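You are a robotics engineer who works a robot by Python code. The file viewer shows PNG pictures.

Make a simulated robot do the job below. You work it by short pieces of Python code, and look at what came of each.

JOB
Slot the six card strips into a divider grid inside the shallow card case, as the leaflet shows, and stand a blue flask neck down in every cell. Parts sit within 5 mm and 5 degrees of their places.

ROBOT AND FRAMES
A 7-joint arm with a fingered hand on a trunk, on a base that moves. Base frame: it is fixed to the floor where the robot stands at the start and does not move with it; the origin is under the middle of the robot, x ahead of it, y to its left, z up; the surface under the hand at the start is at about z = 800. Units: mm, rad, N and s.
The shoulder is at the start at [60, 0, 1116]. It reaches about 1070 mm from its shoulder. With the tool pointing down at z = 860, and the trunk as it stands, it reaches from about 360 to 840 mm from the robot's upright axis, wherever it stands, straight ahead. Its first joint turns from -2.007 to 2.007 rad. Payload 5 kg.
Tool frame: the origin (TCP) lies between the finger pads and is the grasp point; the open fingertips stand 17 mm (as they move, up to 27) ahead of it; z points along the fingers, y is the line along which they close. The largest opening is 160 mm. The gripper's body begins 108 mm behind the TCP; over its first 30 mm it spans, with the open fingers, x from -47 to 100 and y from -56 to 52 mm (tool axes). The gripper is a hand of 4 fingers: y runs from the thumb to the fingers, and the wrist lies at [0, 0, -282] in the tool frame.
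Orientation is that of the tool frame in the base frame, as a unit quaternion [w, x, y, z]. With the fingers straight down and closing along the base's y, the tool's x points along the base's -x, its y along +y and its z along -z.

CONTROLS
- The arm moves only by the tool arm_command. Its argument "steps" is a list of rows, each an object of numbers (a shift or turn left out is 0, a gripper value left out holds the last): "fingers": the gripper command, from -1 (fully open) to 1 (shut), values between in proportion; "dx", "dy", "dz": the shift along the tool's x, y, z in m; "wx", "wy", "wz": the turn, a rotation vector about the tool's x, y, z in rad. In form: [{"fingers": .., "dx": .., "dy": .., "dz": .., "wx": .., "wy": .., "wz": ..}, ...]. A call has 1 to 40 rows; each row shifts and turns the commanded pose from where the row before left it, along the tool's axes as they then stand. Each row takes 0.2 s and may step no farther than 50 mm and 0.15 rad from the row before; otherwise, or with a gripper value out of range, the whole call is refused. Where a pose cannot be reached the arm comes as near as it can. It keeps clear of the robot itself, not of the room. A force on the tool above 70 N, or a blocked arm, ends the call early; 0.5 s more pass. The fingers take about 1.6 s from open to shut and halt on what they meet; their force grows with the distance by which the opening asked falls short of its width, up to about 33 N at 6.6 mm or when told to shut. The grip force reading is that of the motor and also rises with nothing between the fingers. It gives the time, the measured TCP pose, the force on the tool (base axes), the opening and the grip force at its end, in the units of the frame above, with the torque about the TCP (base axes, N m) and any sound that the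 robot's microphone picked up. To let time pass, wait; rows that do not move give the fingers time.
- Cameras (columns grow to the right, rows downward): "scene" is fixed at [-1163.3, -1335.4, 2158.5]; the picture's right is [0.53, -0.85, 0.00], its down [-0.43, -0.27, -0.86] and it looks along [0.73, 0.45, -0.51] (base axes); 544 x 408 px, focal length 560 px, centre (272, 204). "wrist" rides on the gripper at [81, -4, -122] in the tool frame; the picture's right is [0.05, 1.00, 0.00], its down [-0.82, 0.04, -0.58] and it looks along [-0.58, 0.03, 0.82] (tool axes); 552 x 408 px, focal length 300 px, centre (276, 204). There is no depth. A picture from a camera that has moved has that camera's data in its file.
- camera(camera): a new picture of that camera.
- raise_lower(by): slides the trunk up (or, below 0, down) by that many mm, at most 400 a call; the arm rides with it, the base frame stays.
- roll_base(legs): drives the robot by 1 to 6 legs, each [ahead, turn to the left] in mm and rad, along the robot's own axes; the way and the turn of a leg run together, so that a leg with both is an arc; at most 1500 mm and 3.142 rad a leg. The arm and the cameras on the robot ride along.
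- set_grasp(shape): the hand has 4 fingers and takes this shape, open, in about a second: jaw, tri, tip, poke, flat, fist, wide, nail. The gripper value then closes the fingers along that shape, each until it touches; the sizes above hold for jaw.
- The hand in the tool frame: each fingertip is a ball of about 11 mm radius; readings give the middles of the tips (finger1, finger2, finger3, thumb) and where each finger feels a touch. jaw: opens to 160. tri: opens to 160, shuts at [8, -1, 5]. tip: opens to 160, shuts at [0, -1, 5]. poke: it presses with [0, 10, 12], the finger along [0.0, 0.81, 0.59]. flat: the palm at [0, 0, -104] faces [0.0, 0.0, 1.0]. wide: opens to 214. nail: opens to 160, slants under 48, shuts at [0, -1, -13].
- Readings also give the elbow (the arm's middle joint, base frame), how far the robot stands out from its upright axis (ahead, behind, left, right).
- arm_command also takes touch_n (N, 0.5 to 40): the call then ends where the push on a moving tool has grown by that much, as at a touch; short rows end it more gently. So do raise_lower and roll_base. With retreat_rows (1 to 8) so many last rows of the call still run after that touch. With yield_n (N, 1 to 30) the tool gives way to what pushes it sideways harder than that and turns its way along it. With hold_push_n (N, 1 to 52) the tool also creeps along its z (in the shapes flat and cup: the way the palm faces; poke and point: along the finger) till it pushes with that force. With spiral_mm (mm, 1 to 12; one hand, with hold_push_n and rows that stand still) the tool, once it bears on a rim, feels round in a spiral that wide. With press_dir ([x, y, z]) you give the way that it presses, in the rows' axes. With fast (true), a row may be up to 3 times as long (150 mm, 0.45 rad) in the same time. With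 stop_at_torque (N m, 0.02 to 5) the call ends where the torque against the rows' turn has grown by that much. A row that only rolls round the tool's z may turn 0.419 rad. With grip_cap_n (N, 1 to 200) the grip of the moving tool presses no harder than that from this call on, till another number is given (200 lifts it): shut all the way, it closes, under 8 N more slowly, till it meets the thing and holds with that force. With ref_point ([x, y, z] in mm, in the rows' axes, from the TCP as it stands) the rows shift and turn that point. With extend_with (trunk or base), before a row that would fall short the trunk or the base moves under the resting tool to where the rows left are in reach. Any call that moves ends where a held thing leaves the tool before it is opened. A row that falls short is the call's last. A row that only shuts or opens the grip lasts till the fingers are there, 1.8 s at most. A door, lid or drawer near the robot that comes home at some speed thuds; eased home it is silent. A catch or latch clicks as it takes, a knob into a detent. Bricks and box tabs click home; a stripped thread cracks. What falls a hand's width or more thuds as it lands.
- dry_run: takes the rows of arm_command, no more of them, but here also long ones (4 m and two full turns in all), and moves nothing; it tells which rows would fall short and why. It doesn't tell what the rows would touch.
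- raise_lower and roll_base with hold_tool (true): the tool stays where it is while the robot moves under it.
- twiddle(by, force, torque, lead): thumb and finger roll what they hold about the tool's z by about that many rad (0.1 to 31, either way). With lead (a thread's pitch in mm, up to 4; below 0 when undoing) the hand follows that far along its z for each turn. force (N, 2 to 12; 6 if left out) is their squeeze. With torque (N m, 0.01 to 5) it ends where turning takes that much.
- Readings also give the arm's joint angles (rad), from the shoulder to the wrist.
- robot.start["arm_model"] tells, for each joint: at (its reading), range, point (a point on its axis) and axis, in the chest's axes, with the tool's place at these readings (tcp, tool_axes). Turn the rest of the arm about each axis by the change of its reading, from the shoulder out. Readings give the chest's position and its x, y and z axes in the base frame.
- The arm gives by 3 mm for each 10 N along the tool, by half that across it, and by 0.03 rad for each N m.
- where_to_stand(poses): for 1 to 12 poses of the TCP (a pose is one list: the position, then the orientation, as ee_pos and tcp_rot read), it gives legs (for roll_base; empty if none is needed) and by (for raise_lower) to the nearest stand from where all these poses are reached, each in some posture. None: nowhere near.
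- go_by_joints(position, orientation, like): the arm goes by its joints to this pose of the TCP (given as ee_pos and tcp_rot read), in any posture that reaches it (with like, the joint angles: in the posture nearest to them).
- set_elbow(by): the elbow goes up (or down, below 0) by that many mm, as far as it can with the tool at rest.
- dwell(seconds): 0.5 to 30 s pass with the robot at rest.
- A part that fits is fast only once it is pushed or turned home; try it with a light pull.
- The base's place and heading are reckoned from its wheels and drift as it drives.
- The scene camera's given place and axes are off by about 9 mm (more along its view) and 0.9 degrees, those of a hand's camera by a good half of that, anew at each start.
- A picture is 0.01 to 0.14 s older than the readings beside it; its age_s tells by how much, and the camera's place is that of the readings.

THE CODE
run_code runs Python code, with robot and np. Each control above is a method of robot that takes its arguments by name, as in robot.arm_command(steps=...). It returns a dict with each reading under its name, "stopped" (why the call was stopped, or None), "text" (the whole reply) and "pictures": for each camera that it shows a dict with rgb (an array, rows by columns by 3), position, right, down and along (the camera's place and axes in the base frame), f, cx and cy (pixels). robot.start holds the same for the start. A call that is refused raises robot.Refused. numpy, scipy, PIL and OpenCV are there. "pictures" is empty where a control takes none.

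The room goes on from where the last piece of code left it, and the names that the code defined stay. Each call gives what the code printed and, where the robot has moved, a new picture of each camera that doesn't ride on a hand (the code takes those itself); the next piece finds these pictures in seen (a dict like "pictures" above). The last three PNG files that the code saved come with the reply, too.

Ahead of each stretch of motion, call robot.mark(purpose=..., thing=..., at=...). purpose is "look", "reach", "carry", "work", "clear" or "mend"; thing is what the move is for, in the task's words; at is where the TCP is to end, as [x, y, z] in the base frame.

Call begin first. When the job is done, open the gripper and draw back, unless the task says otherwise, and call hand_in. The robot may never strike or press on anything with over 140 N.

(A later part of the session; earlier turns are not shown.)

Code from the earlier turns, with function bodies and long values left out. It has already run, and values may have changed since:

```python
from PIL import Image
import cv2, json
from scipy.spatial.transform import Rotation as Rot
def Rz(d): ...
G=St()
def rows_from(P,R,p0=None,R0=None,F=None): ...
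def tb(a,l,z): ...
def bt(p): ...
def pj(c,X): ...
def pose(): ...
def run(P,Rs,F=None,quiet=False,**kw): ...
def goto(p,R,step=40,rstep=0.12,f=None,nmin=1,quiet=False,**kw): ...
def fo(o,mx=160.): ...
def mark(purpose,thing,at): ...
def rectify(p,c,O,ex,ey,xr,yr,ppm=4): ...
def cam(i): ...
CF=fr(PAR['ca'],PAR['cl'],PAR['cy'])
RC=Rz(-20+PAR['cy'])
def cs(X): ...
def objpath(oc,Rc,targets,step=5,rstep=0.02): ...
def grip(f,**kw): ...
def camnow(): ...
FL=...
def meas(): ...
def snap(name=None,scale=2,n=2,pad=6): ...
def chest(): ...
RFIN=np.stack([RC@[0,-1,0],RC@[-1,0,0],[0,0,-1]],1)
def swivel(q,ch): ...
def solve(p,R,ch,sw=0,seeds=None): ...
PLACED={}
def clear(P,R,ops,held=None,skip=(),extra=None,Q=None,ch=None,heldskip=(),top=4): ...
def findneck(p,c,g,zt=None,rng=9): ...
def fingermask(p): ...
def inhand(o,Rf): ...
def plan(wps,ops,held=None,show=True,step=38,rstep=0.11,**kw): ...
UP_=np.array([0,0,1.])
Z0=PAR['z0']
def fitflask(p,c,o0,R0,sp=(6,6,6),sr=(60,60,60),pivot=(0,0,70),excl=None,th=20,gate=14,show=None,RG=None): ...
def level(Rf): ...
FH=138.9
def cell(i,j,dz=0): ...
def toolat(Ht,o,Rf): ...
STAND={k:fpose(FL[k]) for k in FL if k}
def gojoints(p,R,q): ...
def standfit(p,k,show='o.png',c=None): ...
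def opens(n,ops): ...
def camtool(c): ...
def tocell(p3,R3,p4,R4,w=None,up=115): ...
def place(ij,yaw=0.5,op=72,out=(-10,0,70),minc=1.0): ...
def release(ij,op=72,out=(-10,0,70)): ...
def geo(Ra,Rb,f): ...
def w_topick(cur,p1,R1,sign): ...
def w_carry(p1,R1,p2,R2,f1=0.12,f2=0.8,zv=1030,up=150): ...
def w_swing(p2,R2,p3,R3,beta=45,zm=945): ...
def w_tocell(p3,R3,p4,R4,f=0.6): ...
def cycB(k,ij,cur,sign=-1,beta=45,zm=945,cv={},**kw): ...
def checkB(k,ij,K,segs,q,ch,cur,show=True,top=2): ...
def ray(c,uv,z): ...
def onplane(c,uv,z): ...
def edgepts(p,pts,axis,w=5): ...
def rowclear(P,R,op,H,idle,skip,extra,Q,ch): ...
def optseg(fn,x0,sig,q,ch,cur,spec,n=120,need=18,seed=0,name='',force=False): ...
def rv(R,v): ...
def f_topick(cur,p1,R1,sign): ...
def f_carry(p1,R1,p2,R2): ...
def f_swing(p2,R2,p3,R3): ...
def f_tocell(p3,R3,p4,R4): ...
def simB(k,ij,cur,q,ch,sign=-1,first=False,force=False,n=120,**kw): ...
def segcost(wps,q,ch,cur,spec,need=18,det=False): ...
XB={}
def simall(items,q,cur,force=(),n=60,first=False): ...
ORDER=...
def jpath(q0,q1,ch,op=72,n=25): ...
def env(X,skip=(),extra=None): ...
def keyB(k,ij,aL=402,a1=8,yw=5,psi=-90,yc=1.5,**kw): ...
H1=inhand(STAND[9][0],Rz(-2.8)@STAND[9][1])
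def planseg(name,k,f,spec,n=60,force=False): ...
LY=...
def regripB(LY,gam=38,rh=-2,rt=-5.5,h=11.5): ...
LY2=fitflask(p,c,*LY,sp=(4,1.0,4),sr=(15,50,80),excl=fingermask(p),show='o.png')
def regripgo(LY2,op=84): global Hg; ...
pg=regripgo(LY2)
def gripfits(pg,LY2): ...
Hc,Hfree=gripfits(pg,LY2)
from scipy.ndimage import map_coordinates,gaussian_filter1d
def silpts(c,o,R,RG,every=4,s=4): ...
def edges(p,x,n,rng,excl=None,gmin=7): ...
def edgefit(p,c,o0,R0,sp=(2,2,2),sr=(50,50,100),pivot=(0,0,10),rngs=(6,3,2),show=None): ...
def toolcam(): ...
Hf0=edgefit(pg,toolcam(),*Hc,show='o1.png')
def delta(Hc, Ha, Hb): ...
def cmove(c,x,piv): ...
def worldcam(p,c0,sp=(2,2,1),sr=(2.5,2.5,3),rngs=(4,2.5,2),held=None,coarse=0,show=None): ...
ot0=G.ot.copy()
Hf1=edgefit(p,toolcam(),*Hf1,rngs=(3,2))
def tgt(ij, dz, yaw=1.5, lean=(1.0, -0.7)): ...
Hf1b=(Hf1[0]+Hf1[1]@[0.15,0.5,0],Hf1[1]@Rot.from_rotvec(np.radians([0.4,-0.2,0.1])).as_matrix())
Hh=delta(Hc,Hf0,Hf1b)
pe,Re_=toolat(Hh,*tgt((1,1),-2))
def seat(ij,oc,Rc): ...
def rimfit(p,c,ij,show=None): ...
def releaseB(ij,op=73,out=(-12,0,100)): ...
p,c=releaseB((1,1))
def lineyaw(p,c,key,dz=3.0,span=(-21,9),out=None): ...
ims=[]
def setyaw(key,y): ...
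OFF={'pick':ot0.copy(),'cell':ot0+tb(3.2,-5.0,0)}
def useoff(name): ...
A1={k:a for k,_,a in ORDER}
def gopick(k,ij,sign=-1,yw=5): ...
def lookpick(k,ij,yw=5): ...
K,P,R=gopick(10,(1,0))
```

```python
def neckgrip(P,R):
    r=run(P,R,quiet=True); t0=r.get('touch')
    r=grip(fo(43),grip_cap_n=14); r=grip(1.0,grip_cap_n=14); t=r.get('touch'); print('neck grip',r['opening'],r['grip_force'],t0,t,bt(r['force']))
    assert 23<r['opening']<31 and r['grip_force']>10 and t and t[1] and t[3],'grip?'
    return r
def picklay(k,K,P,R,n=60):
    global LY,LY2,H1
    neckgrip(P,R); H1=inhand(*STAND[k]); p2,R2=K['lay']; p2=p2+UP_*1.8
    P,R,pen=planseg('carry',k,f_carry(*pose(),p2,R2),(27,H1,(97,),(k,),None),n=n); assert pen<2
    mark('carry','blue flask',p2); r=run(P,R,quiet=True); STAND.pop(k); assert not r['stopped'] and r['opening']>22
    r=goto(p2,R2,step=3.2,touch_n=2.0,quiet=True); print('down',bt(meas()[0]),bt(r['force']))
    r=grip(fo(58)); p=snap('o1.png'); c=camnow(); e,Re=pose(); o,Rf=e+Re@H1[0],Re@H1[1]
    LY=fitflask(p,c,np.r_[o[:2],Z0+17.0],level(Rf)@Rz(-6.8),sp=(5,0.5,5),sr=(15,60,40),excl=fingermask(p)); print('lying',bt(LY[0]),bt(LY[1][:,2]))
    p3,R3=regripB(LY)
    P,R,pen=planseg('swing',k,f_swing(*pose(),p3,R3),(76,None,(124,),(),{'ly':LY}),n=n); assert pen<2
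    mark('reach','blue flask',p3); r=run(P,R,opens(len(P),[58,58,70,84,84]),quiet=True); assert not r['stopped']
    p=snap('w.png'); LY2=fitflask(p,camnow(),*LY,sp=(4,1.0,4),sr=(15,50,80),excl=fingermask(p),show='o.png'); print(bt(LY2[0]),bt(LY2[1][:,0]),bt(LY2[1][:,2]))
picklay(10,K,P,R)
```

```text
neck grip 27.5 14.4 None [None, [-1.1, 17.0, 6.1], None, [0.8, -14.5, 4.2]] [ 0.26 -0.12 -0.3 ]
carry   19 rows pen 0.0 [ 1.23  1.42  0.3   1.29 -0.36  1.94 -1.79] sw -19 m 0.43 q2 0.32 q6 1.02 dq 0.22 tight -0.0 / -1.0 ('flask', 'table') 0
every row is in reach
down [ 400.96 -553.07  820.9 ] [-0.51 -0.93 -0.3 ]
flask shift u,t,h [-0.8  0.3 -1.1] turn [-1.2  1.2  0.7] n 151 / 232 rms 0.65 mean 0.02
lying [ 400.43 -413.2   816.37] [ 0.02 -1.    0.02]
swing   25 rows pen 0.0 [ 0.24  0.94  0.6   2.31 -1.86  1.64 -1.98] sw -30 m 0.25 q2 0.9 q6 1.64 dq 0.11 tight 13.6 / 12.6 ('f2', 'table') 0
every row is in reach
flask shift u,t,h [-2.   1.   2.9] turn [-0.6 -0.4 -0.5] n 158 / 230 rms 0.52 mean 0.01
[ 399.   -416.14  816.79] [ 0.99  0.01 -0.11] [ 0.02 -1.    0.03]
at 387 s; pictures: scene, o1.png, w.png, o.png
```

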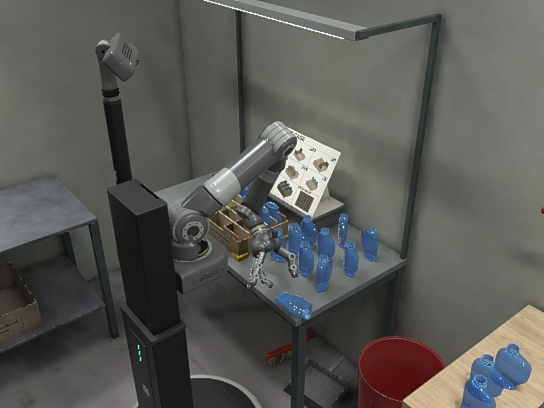

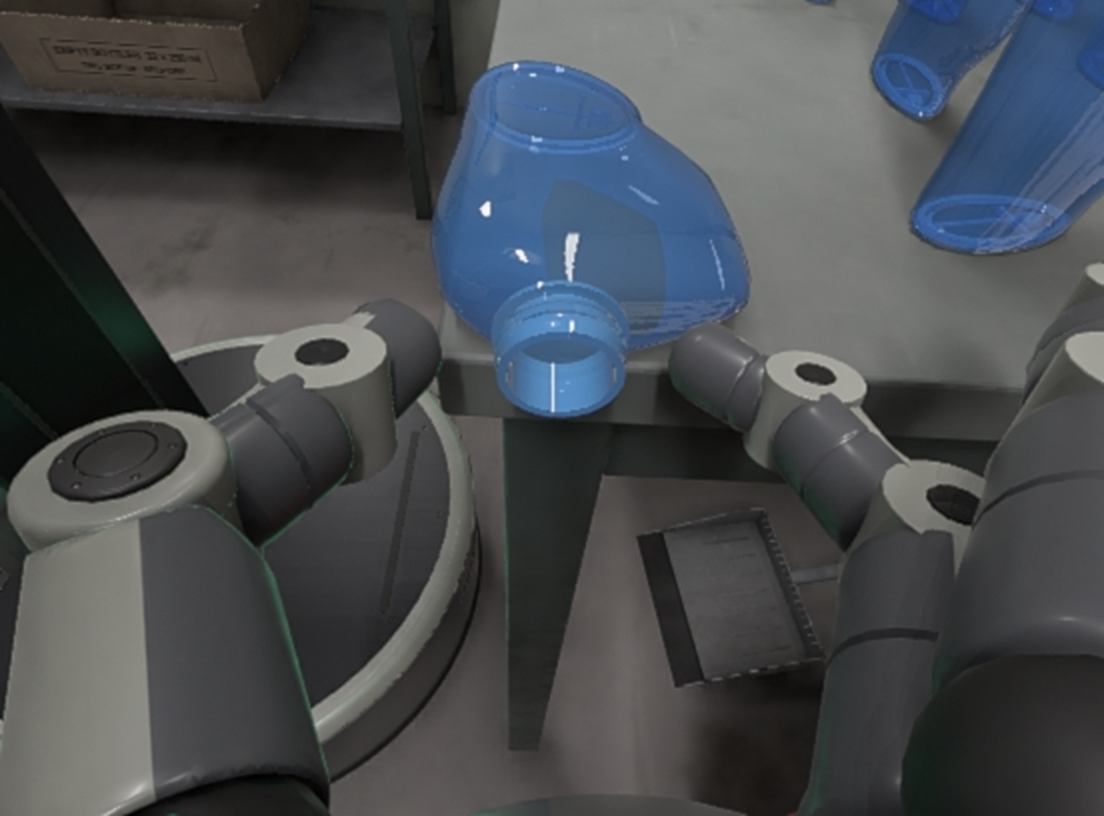

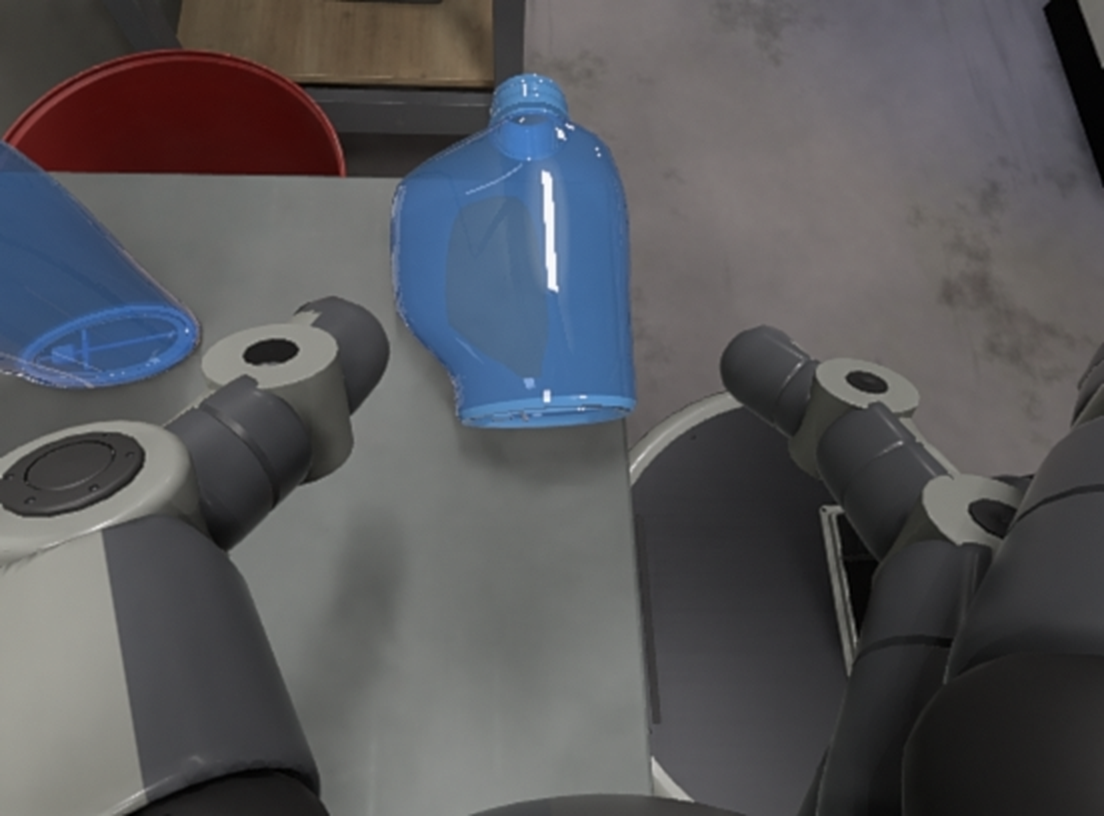

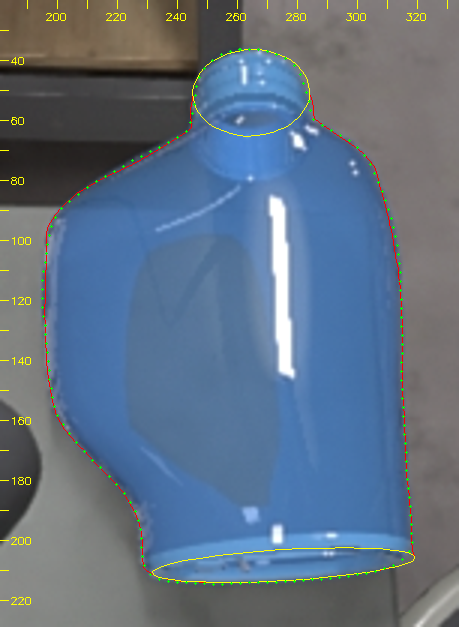

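```python
def rest(LY):
    o,Rf=LY; L=level(Rf)@Rot.from_rotvec([np.radians(-1.25),0,0]).as_matrix()@Rz(-6.8); m=o+Rf[:,2]*20; o2=m-L[:,2]*20; o2[2]=Z0+16.4; return o2,L
def bend(H,sh,tn):
    R=H[1]@Rot.from_rotvec(np.radians(tn)).as_matrix(); return H[0]+H[1]@(np.array(sh)+[0,0,10])-R@[0,0,10],R
def tgt(ij,dz,yaw=1.5,lean=(1.0,-0.7)):
    if ij[1]==0: lean=(0.3,0); yaw=0.5
    Rt=Rot.from_rotvec(RC@np.radians([lean[0],lean[1],0])).as_matrix()@Rz(yaw)@RFIN; return cell(*ij,dz-FH)-Rt[:,2]*FH,Rt
def report(ij,oc,Rc): print('base',(cs(oc)-cs(cell(*ij))).round(1),'neck',(cs(oc+Rc[:,2]*FH)-cs(cell(*ij,-FH))).round(1),'turn',np.degrees(Rot.from_matrix(RFIN.T@Rc).as_rotvec()).round(1))
def tocellB(k,ij,n=60):
    global Hc,Hf0,Hf1,Hh,pg,LY2
    LY2=rest(LY2); pg=regripgo(LY2); Hc,_=gripfits(pg,LY2); Hf0=edgefit(pg,toolcam(),*Hc)
    Hp=bend(Hc,[0.3,0,0.7],[1.2,-0.7,-2.2]); useoff('cell'); p4,R4=toolat(Hp,*tgt(ij,-2))
    P,R,pen=planseg('tocell',k,f_tocell(*pose(),p4,R4),(60,Hp,(97,),(),None),n=n); assert pen<2
    mark('carry','blue flask',p4); r=run(P,R,quiet=True); print(r['opening'],r['grip_force'],r.get('touch')); assert not r['stopped'] and r['opening']>55
    p=snap('w.png'); p['fm']=fingermask(p); Hf1=edgefit(p,toolcam(),*bend(Hf0,[0.3,0,0.7],[1.2,-0.7,-2.2]),sp=(1.5,0.7,1.5),sr=(25,40,40),show='o1.png'); Hh=delta(Hc,Hf0,Hf1)
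    c=worldcam(p,camnow(),sp=(3,3,1),held=Hf1,show='o.png'); ec,Rec=camtool(c); e,Re=pose(); print('tool by picture - est',bt(ec-e).round(1)); G.vis=(ec,Rec)
    report(ij,ec+Rec@Hh[0],Rec@Hh[1])
tocellB(10,(1,0))
```

```text
4 rows; every row is in reach | q [ 0.21  1.12  0.49  2.23 -1.97  1.58 -1.87] margin 0.26 [(4.3, 'th', 'ly', 3), (6.4, 'th', 'table', 3), (9.3, 'f2', 'ly', 3), (19.5, 'f2', 'table', 3)]
touch None [-0.32  0.31  0.8 ] [ 0.66 -0.14 -0.46]
62.4 12.2 [None, [2.4, 32.6, 4.4], None, [-1.2, -35.8, 9.2]] [-0.09 -0.35  0.4 ]
flask shift u,t,h [ 0.3 -1.3  0.4] turn [-0.9 -1.  -2.7] n 154 / 191 rms 0.66 mean -0.02
tips in flask frame [[44.8, 9.7, 13.8], [-39.8, -3.2, 9.1]]
flask shift u,t,h [ 0.4 -0.   0.3] turn [-0.  -1.2 -2.7] n 154 / 191 rms 0.74 mean -0.08
edge shift u,t,h [ 0.2 -0.3  0.3] turn [-0.3 -0.2 -0.2] n 113 rms 0.58 mean 0.01
tocell  22 rows pen 0.0 [-0.44  0.84  0.8   1.57 -1.8   1.33  0.06] sw -33 m 0.29 q2 0.7 q6 1.29 dq 0.17 tight -5.2 / -6.2 ('flask', 'table') 0
every row is in reach
61.4 12.4 [None, [2.2, 33.0, 6.0], None, [-0.4, -35.2, 7.5]]
edge shift u,t,h [ 0.2 -0.3 -0.3] turn [-0.5  0.6 -0.6] n 110 rms 0.58 mean -0.03
cam [ 0.1 -1.  -0.9] [-0.7  2.4 -1.1] {'g0': (1, 0.5), 'Rt3': (2, 0.3), 'Rt4': (2, 0.0), 'Rwt': (2, 0.0)} {'c00': (30, -0.1, 0.8), 'c01': (36, -0.1, 0.8), 'c02': (33, -0.4, 0.6), 'c11': (52, -0.2, 0.7)}
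tool by picture - est [-0.  -1.2 -1.2]
base [  0.1  -1.5 115.8] neck [ -1.7  -2.7 115.9] turn [-0.7  0.5 -1. ]
at 395 s; pictures: scene, w.png, o1.png, o.png
```

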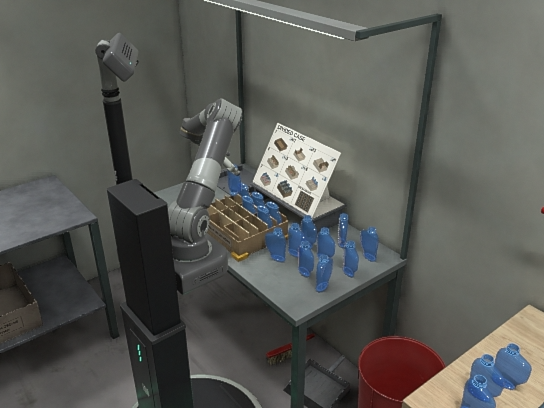

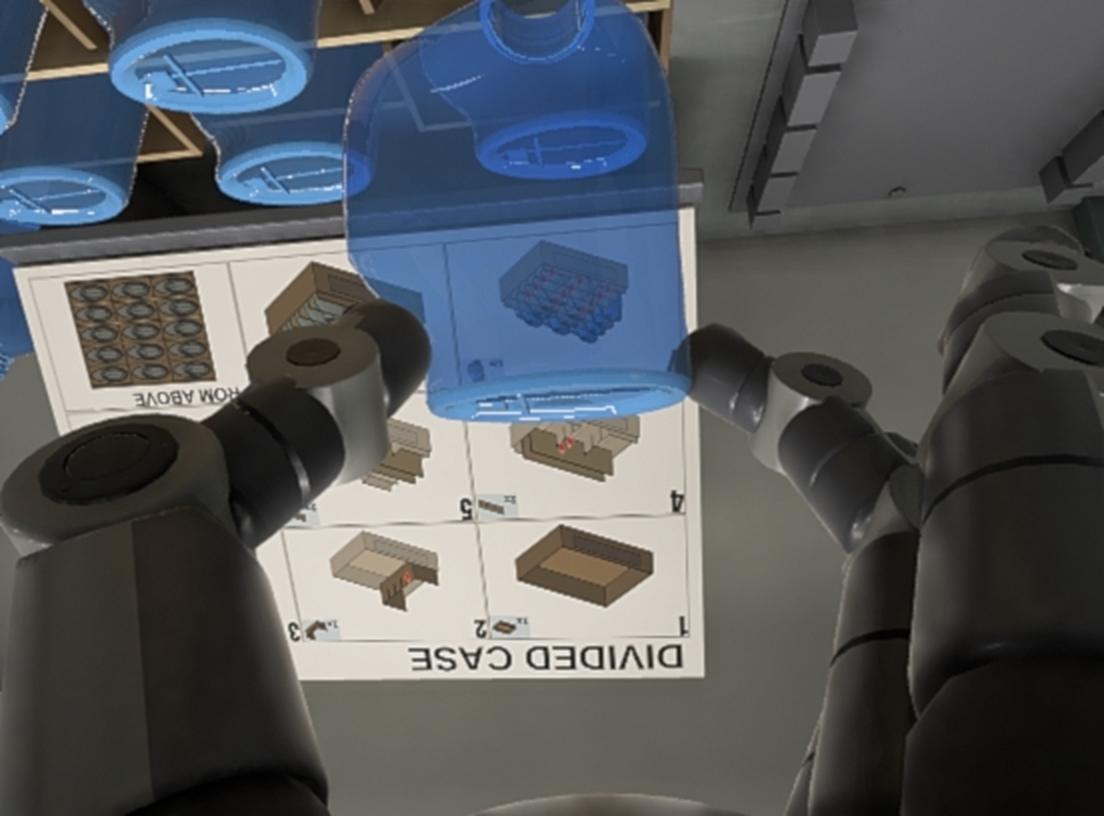

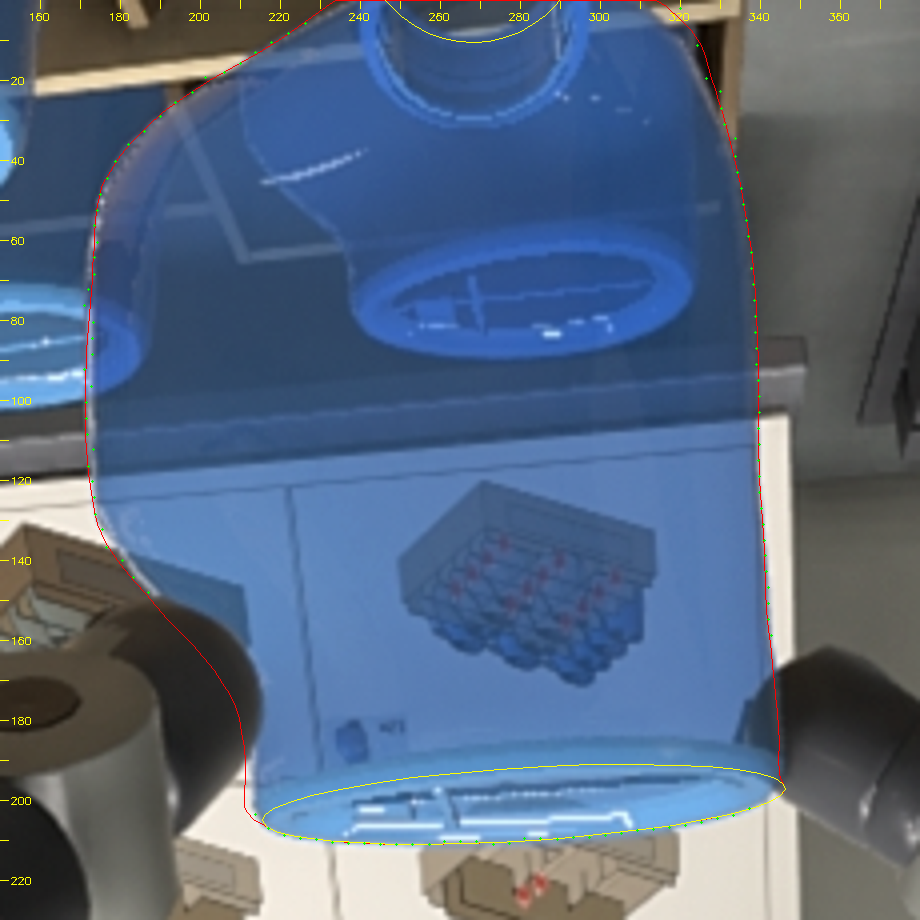

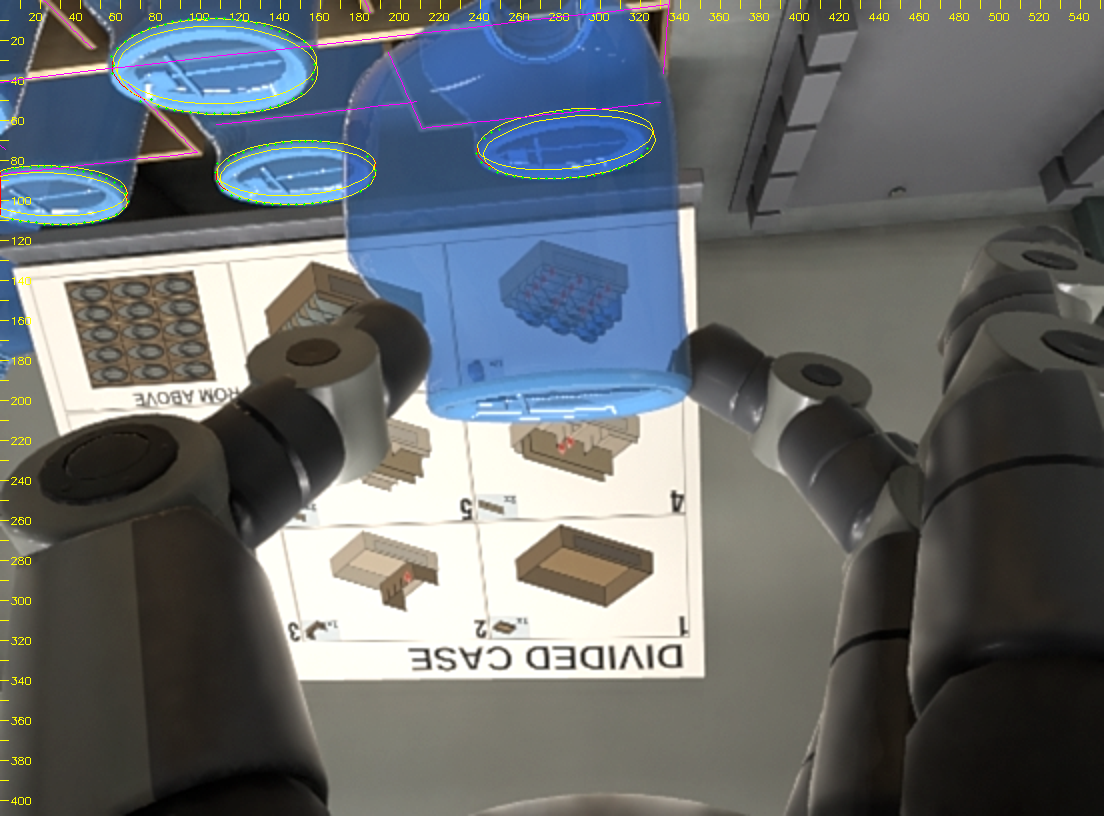

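```python
o_,R_=tgt((1,1),-2); HREF=[(Hf1b,(Re_.T@(o_-pe),Re_.T@R_))]
def blend(Hs):
    R0=Hs[0][1]; return np.mean([h[0] for h in Hs],0),R0@Rot.from_rotvec(np.mean([Rot.from_matrix(R0.T@h[1]).as_rotvec() for h in Hs],0)).as_matrix()
def placeB(ij,minc=2.0,op=73,out=(-12,0,100)):
    global Hh
    ec,Rec=G.vis; alt=[delta(t,f,Hf1) for f,t in HREF]
    for h in alt: print('neck by reference - by own grip',(RC.T@Rec@((h[0]+h[1][:,2]*FH)-(Hh[0]+Hh[1][:,2]*FH))).round(1))
    Hh=blend([Hh]+alt); G.est=(ec,Rec); oc,Rc=ec+Rec@Hh[0],Rec@Hh[1]
    P,R=objpath(oc,Rc,[(*tgt(ij,99),10),(*tgt(ij,7),19)],rstep=0.03); pe,Re=toolat(Hh,*tgt(ij,-2))
    t=robot.dry_run(steps=rows_from(P+[pe],R+[Re]))['text']; G.idle=(95,110,124); cl=clear([pe],[Re],op,top=3); print(t[:21],cl)
    assert t.startswith('every') and cl[0][0]>minc,'not clear'
    r=run(P,R,quiet=True); assert not r['stopped']; print('force',bt(r['force']))
    p=snap('o1.png'); c=worldcam(p,camnow(),held=Hf1); ec,Rec=camtool(c); oc,Rc=ec+Rec@Hh[0],Rec@Hh[1]; report(ij,oc,Rc)
    assert np.abs(cs(oc+Rc[:,2]*FH)-cs(cell(*ij,7-FH))).max()<4
    G.est=(ec,Rec); r=seat(ij,oc,Rc); dz=(pose()[0]+pose()[1]@Hh[0])[2]-cell(*ij)[2]; assert dz<2.0,'stopped high'
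    p,c=releaseB(ij,op,out); y=lineyaw(p,c,'c%d%d'%ij); print('yaw by mould line',y); setyaw('c%d%d'%ij,y[0]); G.lastpc=(p,c)
placeB((1,0))
```

```text
neck by reference - by own grip [ 1.4  0.3 -0.1]
every row is in reach [(12.6, 'th', 'c11', 0), (12.8, 'th', 'case', 0), (18.7, 'f2', 'case', 0)]
force [-0.42  0.27  0.2 ]
cam [ 1.3  1.1 -0.1] [-0.3 -4.3 -2.5] {'g0': (1, 0.5), 'g1': (6, 0.0), 'g2': (7, 0.0), 'Lt1': (3, -0.1), 'Lt2': (6, 0.0), 'cL': (4, 0.0)} {'c00': (42, 0.1, 0.7), 'c02': (9, -0.3, 0.8), 'c11': (11, -0.5, 1.1)}
base [ 1.3 -0.   8. ] neck [2.2 0.6 8. ] turn [ 0.4 -0.3 -0.3]
t 398.6 tb [600.24 175.22 936.1 ] err [-0.33  1.3   4.13] [-0.21  1.22  2.06] F [ 0.61 -0.2   1.8 ] M [0.01, -0.01, -0.01] open 61.3 grip 12.0 stop stopped in row 4: the force on the tool changed by as much as was asked; the commanded pos
    {'touch': [None, [2.0, 33.5, 5.4], None, [-0.7, -35.1, 8.1]], 'joint angles': [-0.487, 1.03, 0.728, 1.574, -1.977, 1.26, 0.279]}
touch at -0.4 [ 0.61 -0.2   1.8 ] [None, [2.0, 33.5, 5.4], None, [-0.7, -35.1, 8.1]]
open 72.1 None
t 401.3 tb [ 587.29  175.36 1036.1 ] err [-0.94  0.06 -0.  ] [1.88 0.15 0.65] F [ 0.08 -0.5   0.2 ] M [0.0, 0.02, 0.0] open 72.2 grip 0.0 stop 
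    {'joint angles': [-0.449, 0.857, 0.805, 1.609, -1.845, 1.323, 0.133]}
cam [ 0.6 -1.5 -1. ] [-1.   2.  -0.6] {'g0': (1, 0.8), 'g1': (2, 0.3), 'Lt0': (3, 0.0), 'Lt1': (3, 0.1), 'Lwt2': (1, -0.0), 'Rt3': (2, 0.6), 'Rt4': (1, 0.2), 'Rwt': (2, 0.0), 'cL': (2, 0.5), 'cB': (1, -0.0)} {'c00': (46, -0.5, 0.6), 'c01': (43, -0.2, 0.7), 'c02': (35, -0.4, 0.8), 'c11': (51, -0.1, 0.7)}
cell (1, 0) off x,y,yaw [ 1.4 -0.1  1.2] n 78 rms 0.56
yaw by mould line (-0.8, 23)
at 401 s; pictures: scene, o1.png, w.png, o.png
```

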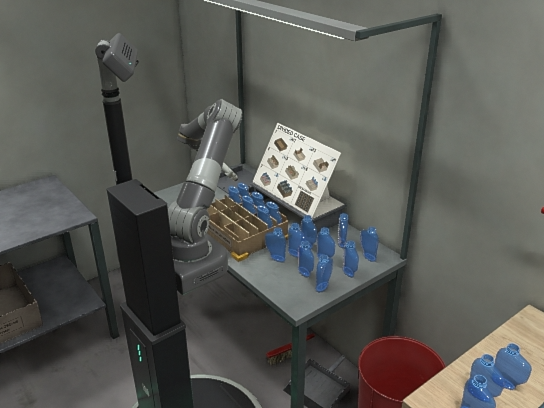

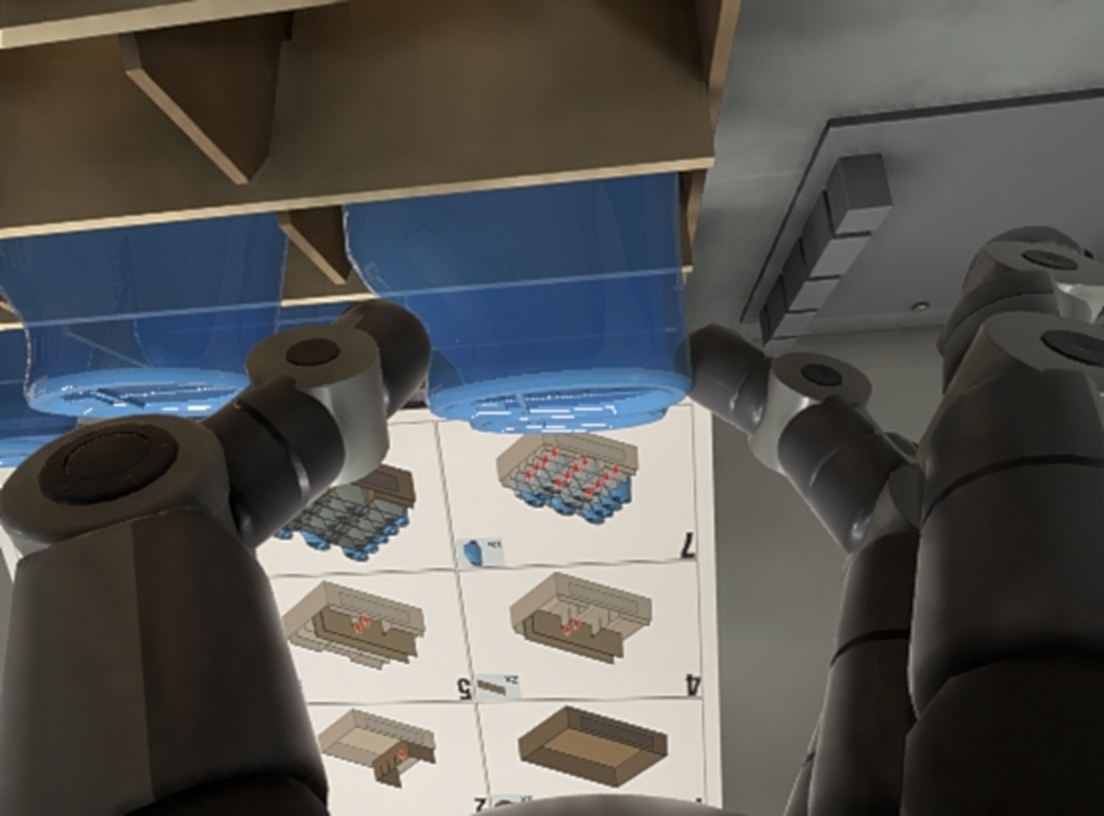

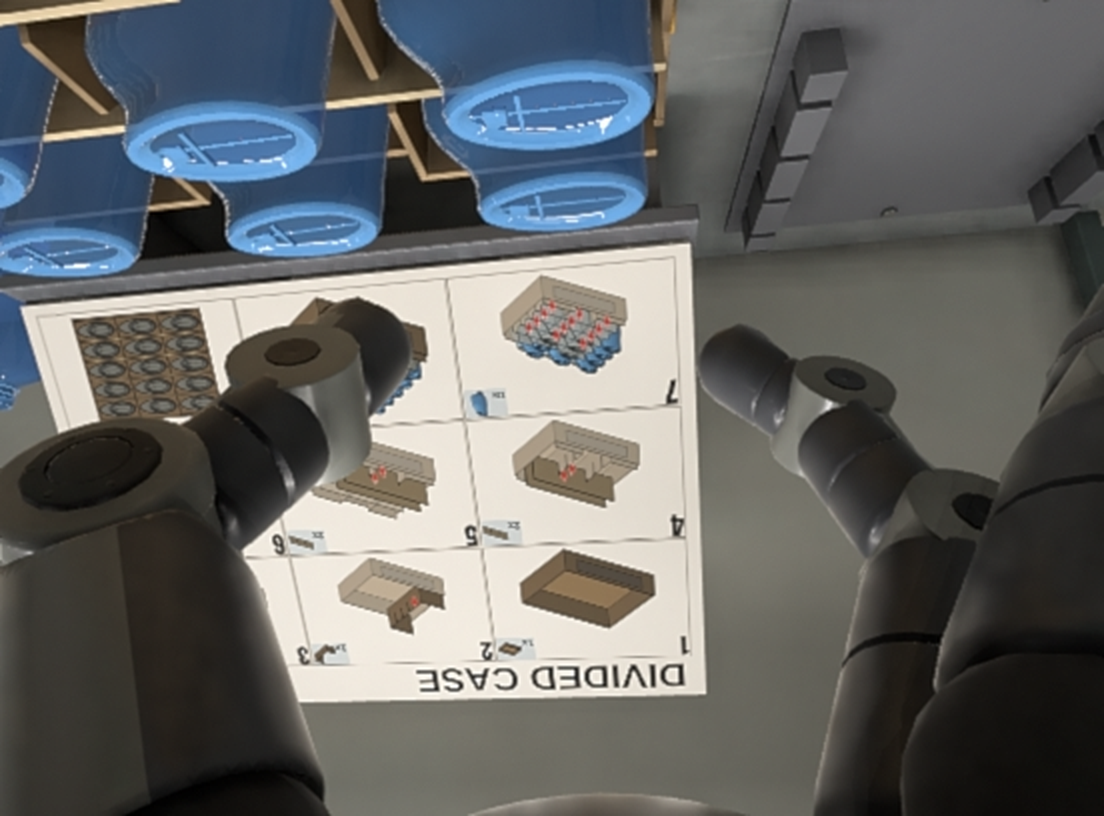

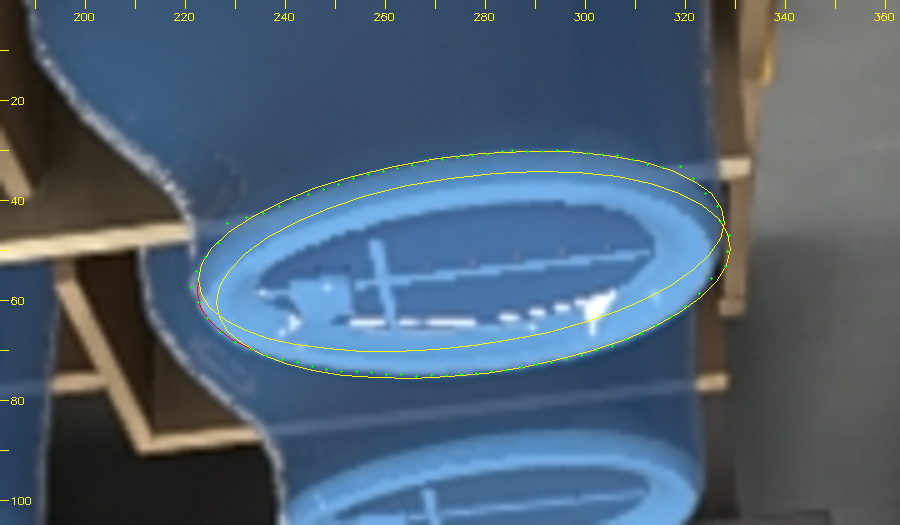

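```python
HREF.append((Hf1,bend(Hh,[0,0,0],[0.45,0,1.0])))
useoff('pick'); q=np.array(G.last['joint angles']); ch=chest(); print(swivel(q,ch))
for key in [k_ for k_ in XB if isinstance(k_,tuple) and k_[0] not in (9,10)]: XB.pop(key)
for a1 in (0,-8):
    K=keyB(3,(2,2),a1=a1); p1,R1=K['pick']; G.idle=(100,124); print(a1,clear([p1],[R1],54,skip=(3,),top=3))
    for sw in (5,-10,-25): qe=solve(p1+UP_*85,R1,ch,sw); print(sw,qe,jpath(q,qe,ch))
simB(3,(2,2),pose(),q,ch,sign=1,n=80,a1=0);
```

```text
-33.11020732096624
0 [(21.3, 'f3', 'case', 0), (23.0, 'f1', 'case', 0), (35.1, 'th', 4, 0)]
5 [-0.42  0.37 -0.24  2.01 -0.11  0.9  -2.08] (44, 39, 1036, 12, ('f3', 'c11'), np.float64(2.21))
-10 [ 0.17  0.4   0.45  2.01 -0.48  0.91 -1.77] (32, 13, 1036, 41, ('f2', 'c12'), np.float64(1.9))
-25 [ 0.55  0.54  0.93  2.01 -0.85  1.02 -1.53] (41, 4, 1036, 53, ('f2', 'c12'), np.float64(1.66))
-8 [(17.1, 'f3', 'case', 0), (26.9, 'f1', 'case', 0), (33.0, 'th', 4, 0)]
5 [-0.39  0.46 -0.2   1.88 -0.23  1.11 -2.09] (43, 36, 1036, 1, ('f3', 'c11'), np.float64(2.23))
-10 [ 0.08  0.48  0.38  1.88 -0.54  1.13 -1.84] (37, 15, 1036, 34, ('f3', 'c11'), np.float64(1.98))
-25 [ 0.42  0.6   0.83  1.88 -0.85  1.22 -1.64] (44, 8, 1036, 44, ('f1', 'c11'), np.float64(1.78))
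topick  12 rows pen 0.0 [ 0.72  0.75  1.21  2.01 -1.18  1.19 -1.36] sw -40 m 0.53 q2 0.66 q6 1.02 dq 0.17 tight 66.9 / 18.0 ('f2', 3) 12
pick    [ 0.63  0.87  1.06  2.04 -1.3   1.05 -1.21] E 0.0 [(21.3, 'f3', 'case', 2), (23.0, 'f1', 'case', 2)]
carry   25 rows pen 0.0 [ 1.38  1.73  0.61  1.01 -0.83  2.38 -1.85] sw -42 m 0.48 q2 0.81 q6 1.08 dq 0.12 tight -0.0 / -1.0 ('flask', 'table') 0
swing   25 rows pen 0.0 [ 0.52  1.15  0.87  2.29 -2.2   2.06 -2.15] sw -49 m 0.18 q2 1.15 q6 2.06 dq 0.12 tight 12.5 / 11.5 ('f2', 'table') 0
regrip  [ 0.48  1.3   0.74  2.21 -2.31  2.01 -2.07] E 0.0 [(6.4, 'th', 'table', 2), (16.7, 'f2', 'table', 2)]
tocell  20 rows pen 0.2 [ 0.47  1.13  1.56  2.3  -2.44  1.72 -0.07] sw -66 m 0.23 q2 0.94 q6 1.67 dq 0.23 tight -1.4 / -2.4 ('flask', 'table') 0
place   [ 0.36  1.27  1.26  2.3  -2.7   1.67  0.11] E 0.0 [(6.2, 'f1', 'case', 3), (6.6, 'f3', 'c11', 3)]
out     [ 0.43  1.17  1.45  2.33 -2.53  1.71  0.03] E 0.0 [(32.2, 'f2', 'c12', 0), (36.3, 'th', 'case', 0)]
at 401 s; pictures: none, as the robot has not moved
```

```python
def neckgrip(P,R):
    r=run(P,R,[fo(54)]*len(P),quiet=True); t0=r.get('touch')
    r=grip(fo(43),grip_cap_n=14); r=grip(1.0,grip_cap_n=14); t=r.get('touch'); print('neck grip',r['opening'],r['grip_force'],t0,t,bt(r['force']))
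    assert 23<r['opening']<31 and r['grip_force']>10 and t and t[1] and t[3],'grip?'
    return r
def gopickJ(k,ij,sw=-8,up=85,yw=5,minc=33):
    useoff('pick'); K=keyB(k,ij,a1=A1[k],yw=yw); p1,R1=K['pick']; q=np.array(G.last['joint angles']); ch=chest()
    qe=solve(p1+UP_*up,R1,ch,sw); j=jpath(q,qe,ch); print(qe,j); assert j[0]<120 and j[1]<35 and j[3]>minc
    mark('reach','blue flask',p1); r=gojoints(p1+UP_*up,R1,qe); assert not r['stopped']; return lookpick(k,ij,yw)
K,P,R=gopickJ(3,(2,2))
```

```text
[ 0.1   0.39  0.37  2.01 -0.43  0.91 -1.81] (31, 16, 1036, 39, ('f2', 'c12'), np.float64(1.94))
t 404.8 tb [ 553.74 -206.62 1022.9 ] err [-0.5  -0.63 -0.9 ] [ 2.18 -5.59  4.63] F [0.63 0.02 0.7 ] M [0.02, 0.02, -0.01] open 72.7 grip 0.1 stop 
    {'joint angles': [0.115, 0.387, 0.387, 2.014, -0.445, 0.899, -1.801]}
neck [ 549.66 -199.35  939.67] moved [-4.27  5.89  0.  ] score 88
flask shift u,t,h [-0.   0.2  0. ] turn [ 0.1 -0.   2.9] n 83 / 193 rms 0.47 mean 0.02
yaw 110.3 was 107.33877827754658
5 rows; every row is in reach | q [ 0.06  0.55  0.34  2.05 -0.49  0.69 -1.69] margin 0.52 [(8.7, 'f2', 3, 4), (10.3, 'th', 3, 4), (21.3, 'f3', 'case', 4), (22.3, 'f1', 'case', 4)]
at 405 s; pictures: scene, w.png, o.png
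```

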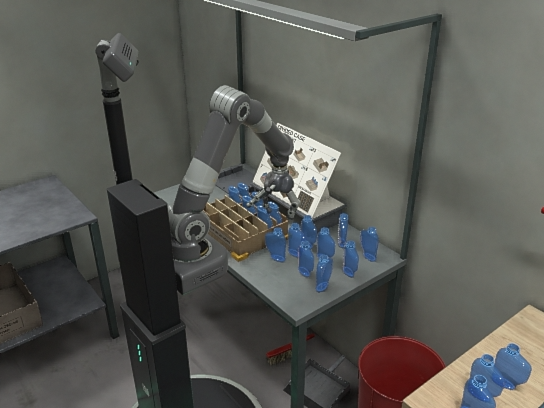

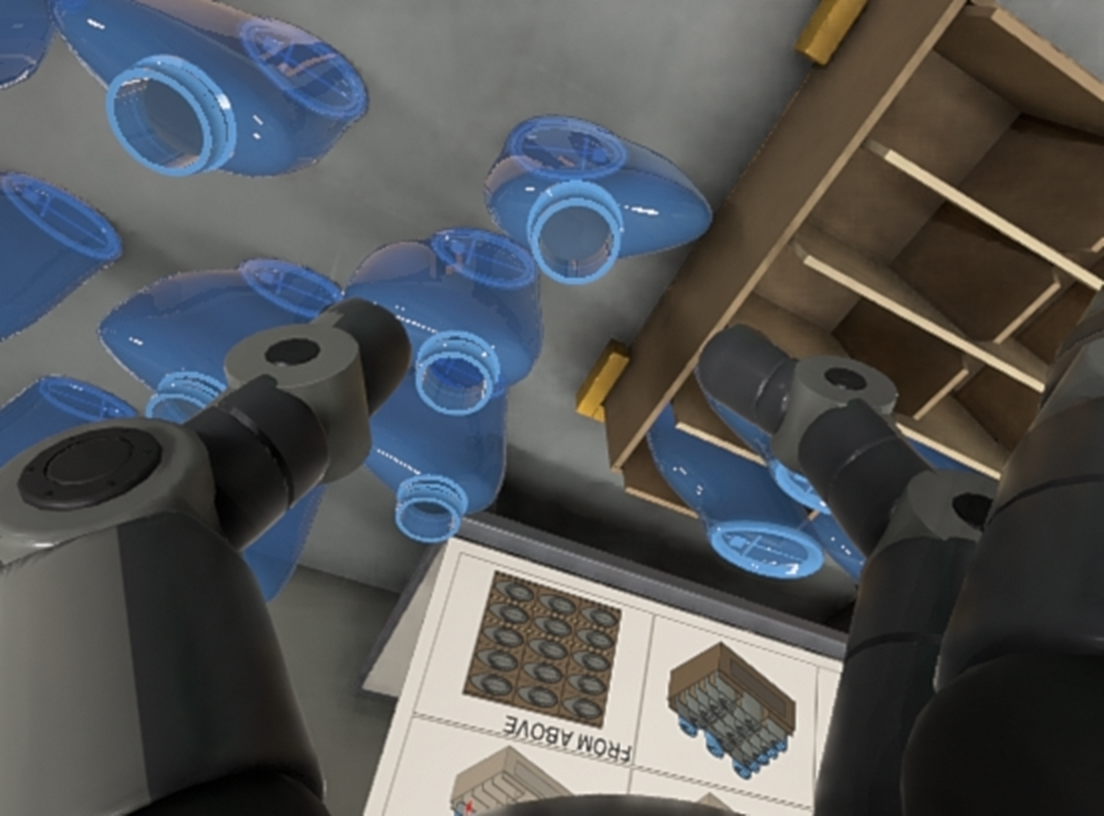

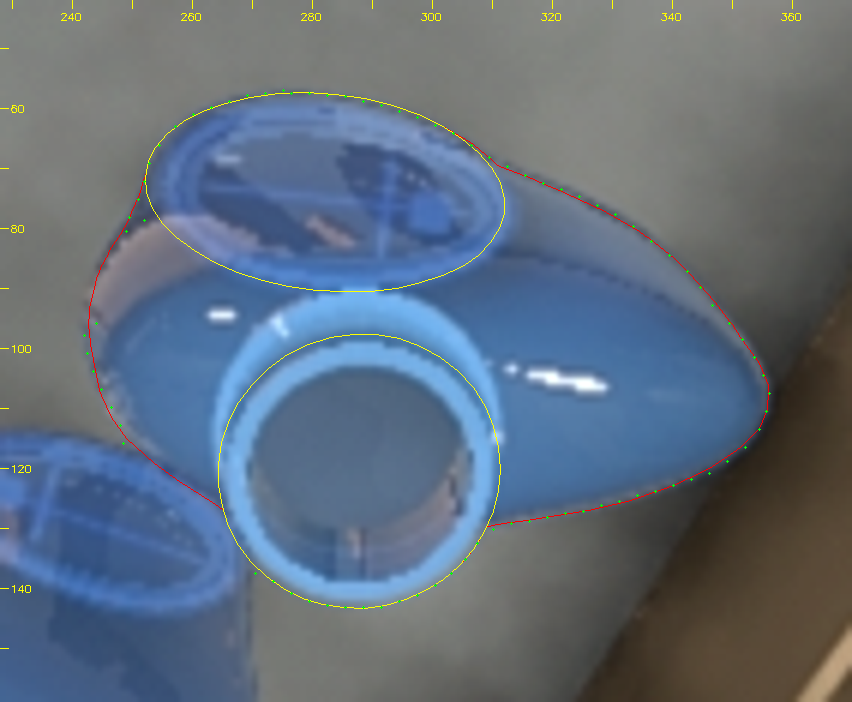

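```python
p=G.pics[-1]; c=camnow()
for j in (4,5,7,8):
    nk,sc=findneck(p,c,STAND[j][0]+tb(-3,4,0)); print(j,bt(nk-STAND[j][0])[:2].round(1),round(sc))
c2=worldcam(p,c,sp=(8,8,1),rngs=(9,4,2),show='o.png')
```

```text
4 [-5.   3.6] 89
5 [-6.5  4.9] 83
7 [-5.   3.6] 82
8 [-5.7  3.7] 26
cam [ 4.5 -5.1 -0.5] [ 1.2 -0.4  1.3] {'g2': (6, -0.1), 'g3': (3, 0.1), 'Rt2': (3, -0.2), 'Rwt': (2, -0.0), 'Rwt2': (5, -0.1), 'cR': (17, -0.0)} {'c02': (18, -0.9, 0.5)}
at 405 s; pictures: o.png
```

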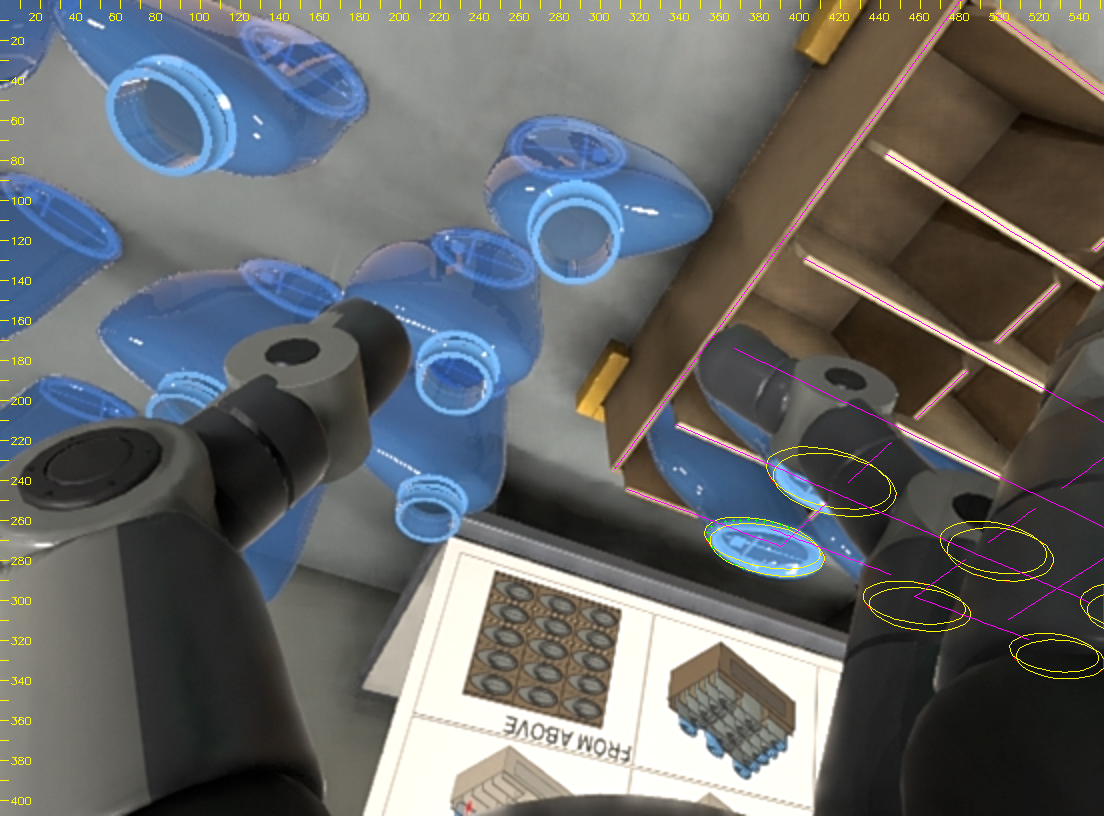

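```python
picklay(3,K,P,R,n=100)
```

```text
neck grip 29.1 14.1 None [None, [-0.9, 16.4, 5.6], None, [0.6, -15.7, 4.2]] [ 0.38 -1.35 -0.6 ]
carry   26 rows pen 0.0 [ 1.09  1.62  0.09  1.02 -0.51  2.55 -2.28] sw -6 m 0.31 q2 0.47 q6 0.74 dq 0.13 tight -0.0 / -1.0 ('flask', 'table') 0
every row is in reach
down [ 400.39 -552.97  820.6 ] [0.16 1.02 0.7 ]
flask shift u,t,h [-0.8  0.7 -2.1] turn [-1.   1.7  1.4] n 118 / 204 rms 0.62 mean 0.13
lying [ 398.42 -412.47  817.11] [ 0.03 -1.    0.01]
swing   25 rows pen 0.0 [ 0.28  0.95  0.64  2.32 -1.9   1.69 -1.99] sw -32 m 0.18 q2 0.95 q6 1.69 dq 0.16 tight 14.0 / 13.0 ('f2', 'table') 0
every row is in reach
flask shift u,t,h [-1.3  0.2  3.5] turn [-0.5 -0.9 -1.2] n 157 / 226 rms 0.52 mean -0.03
[ 398.26 -416.04  816.76] [ 0.99  0.01 -0.11] [ 0.02 -1.    0.02]
at 423 s; pictures: scene, o1.png, w.png, o.png
```

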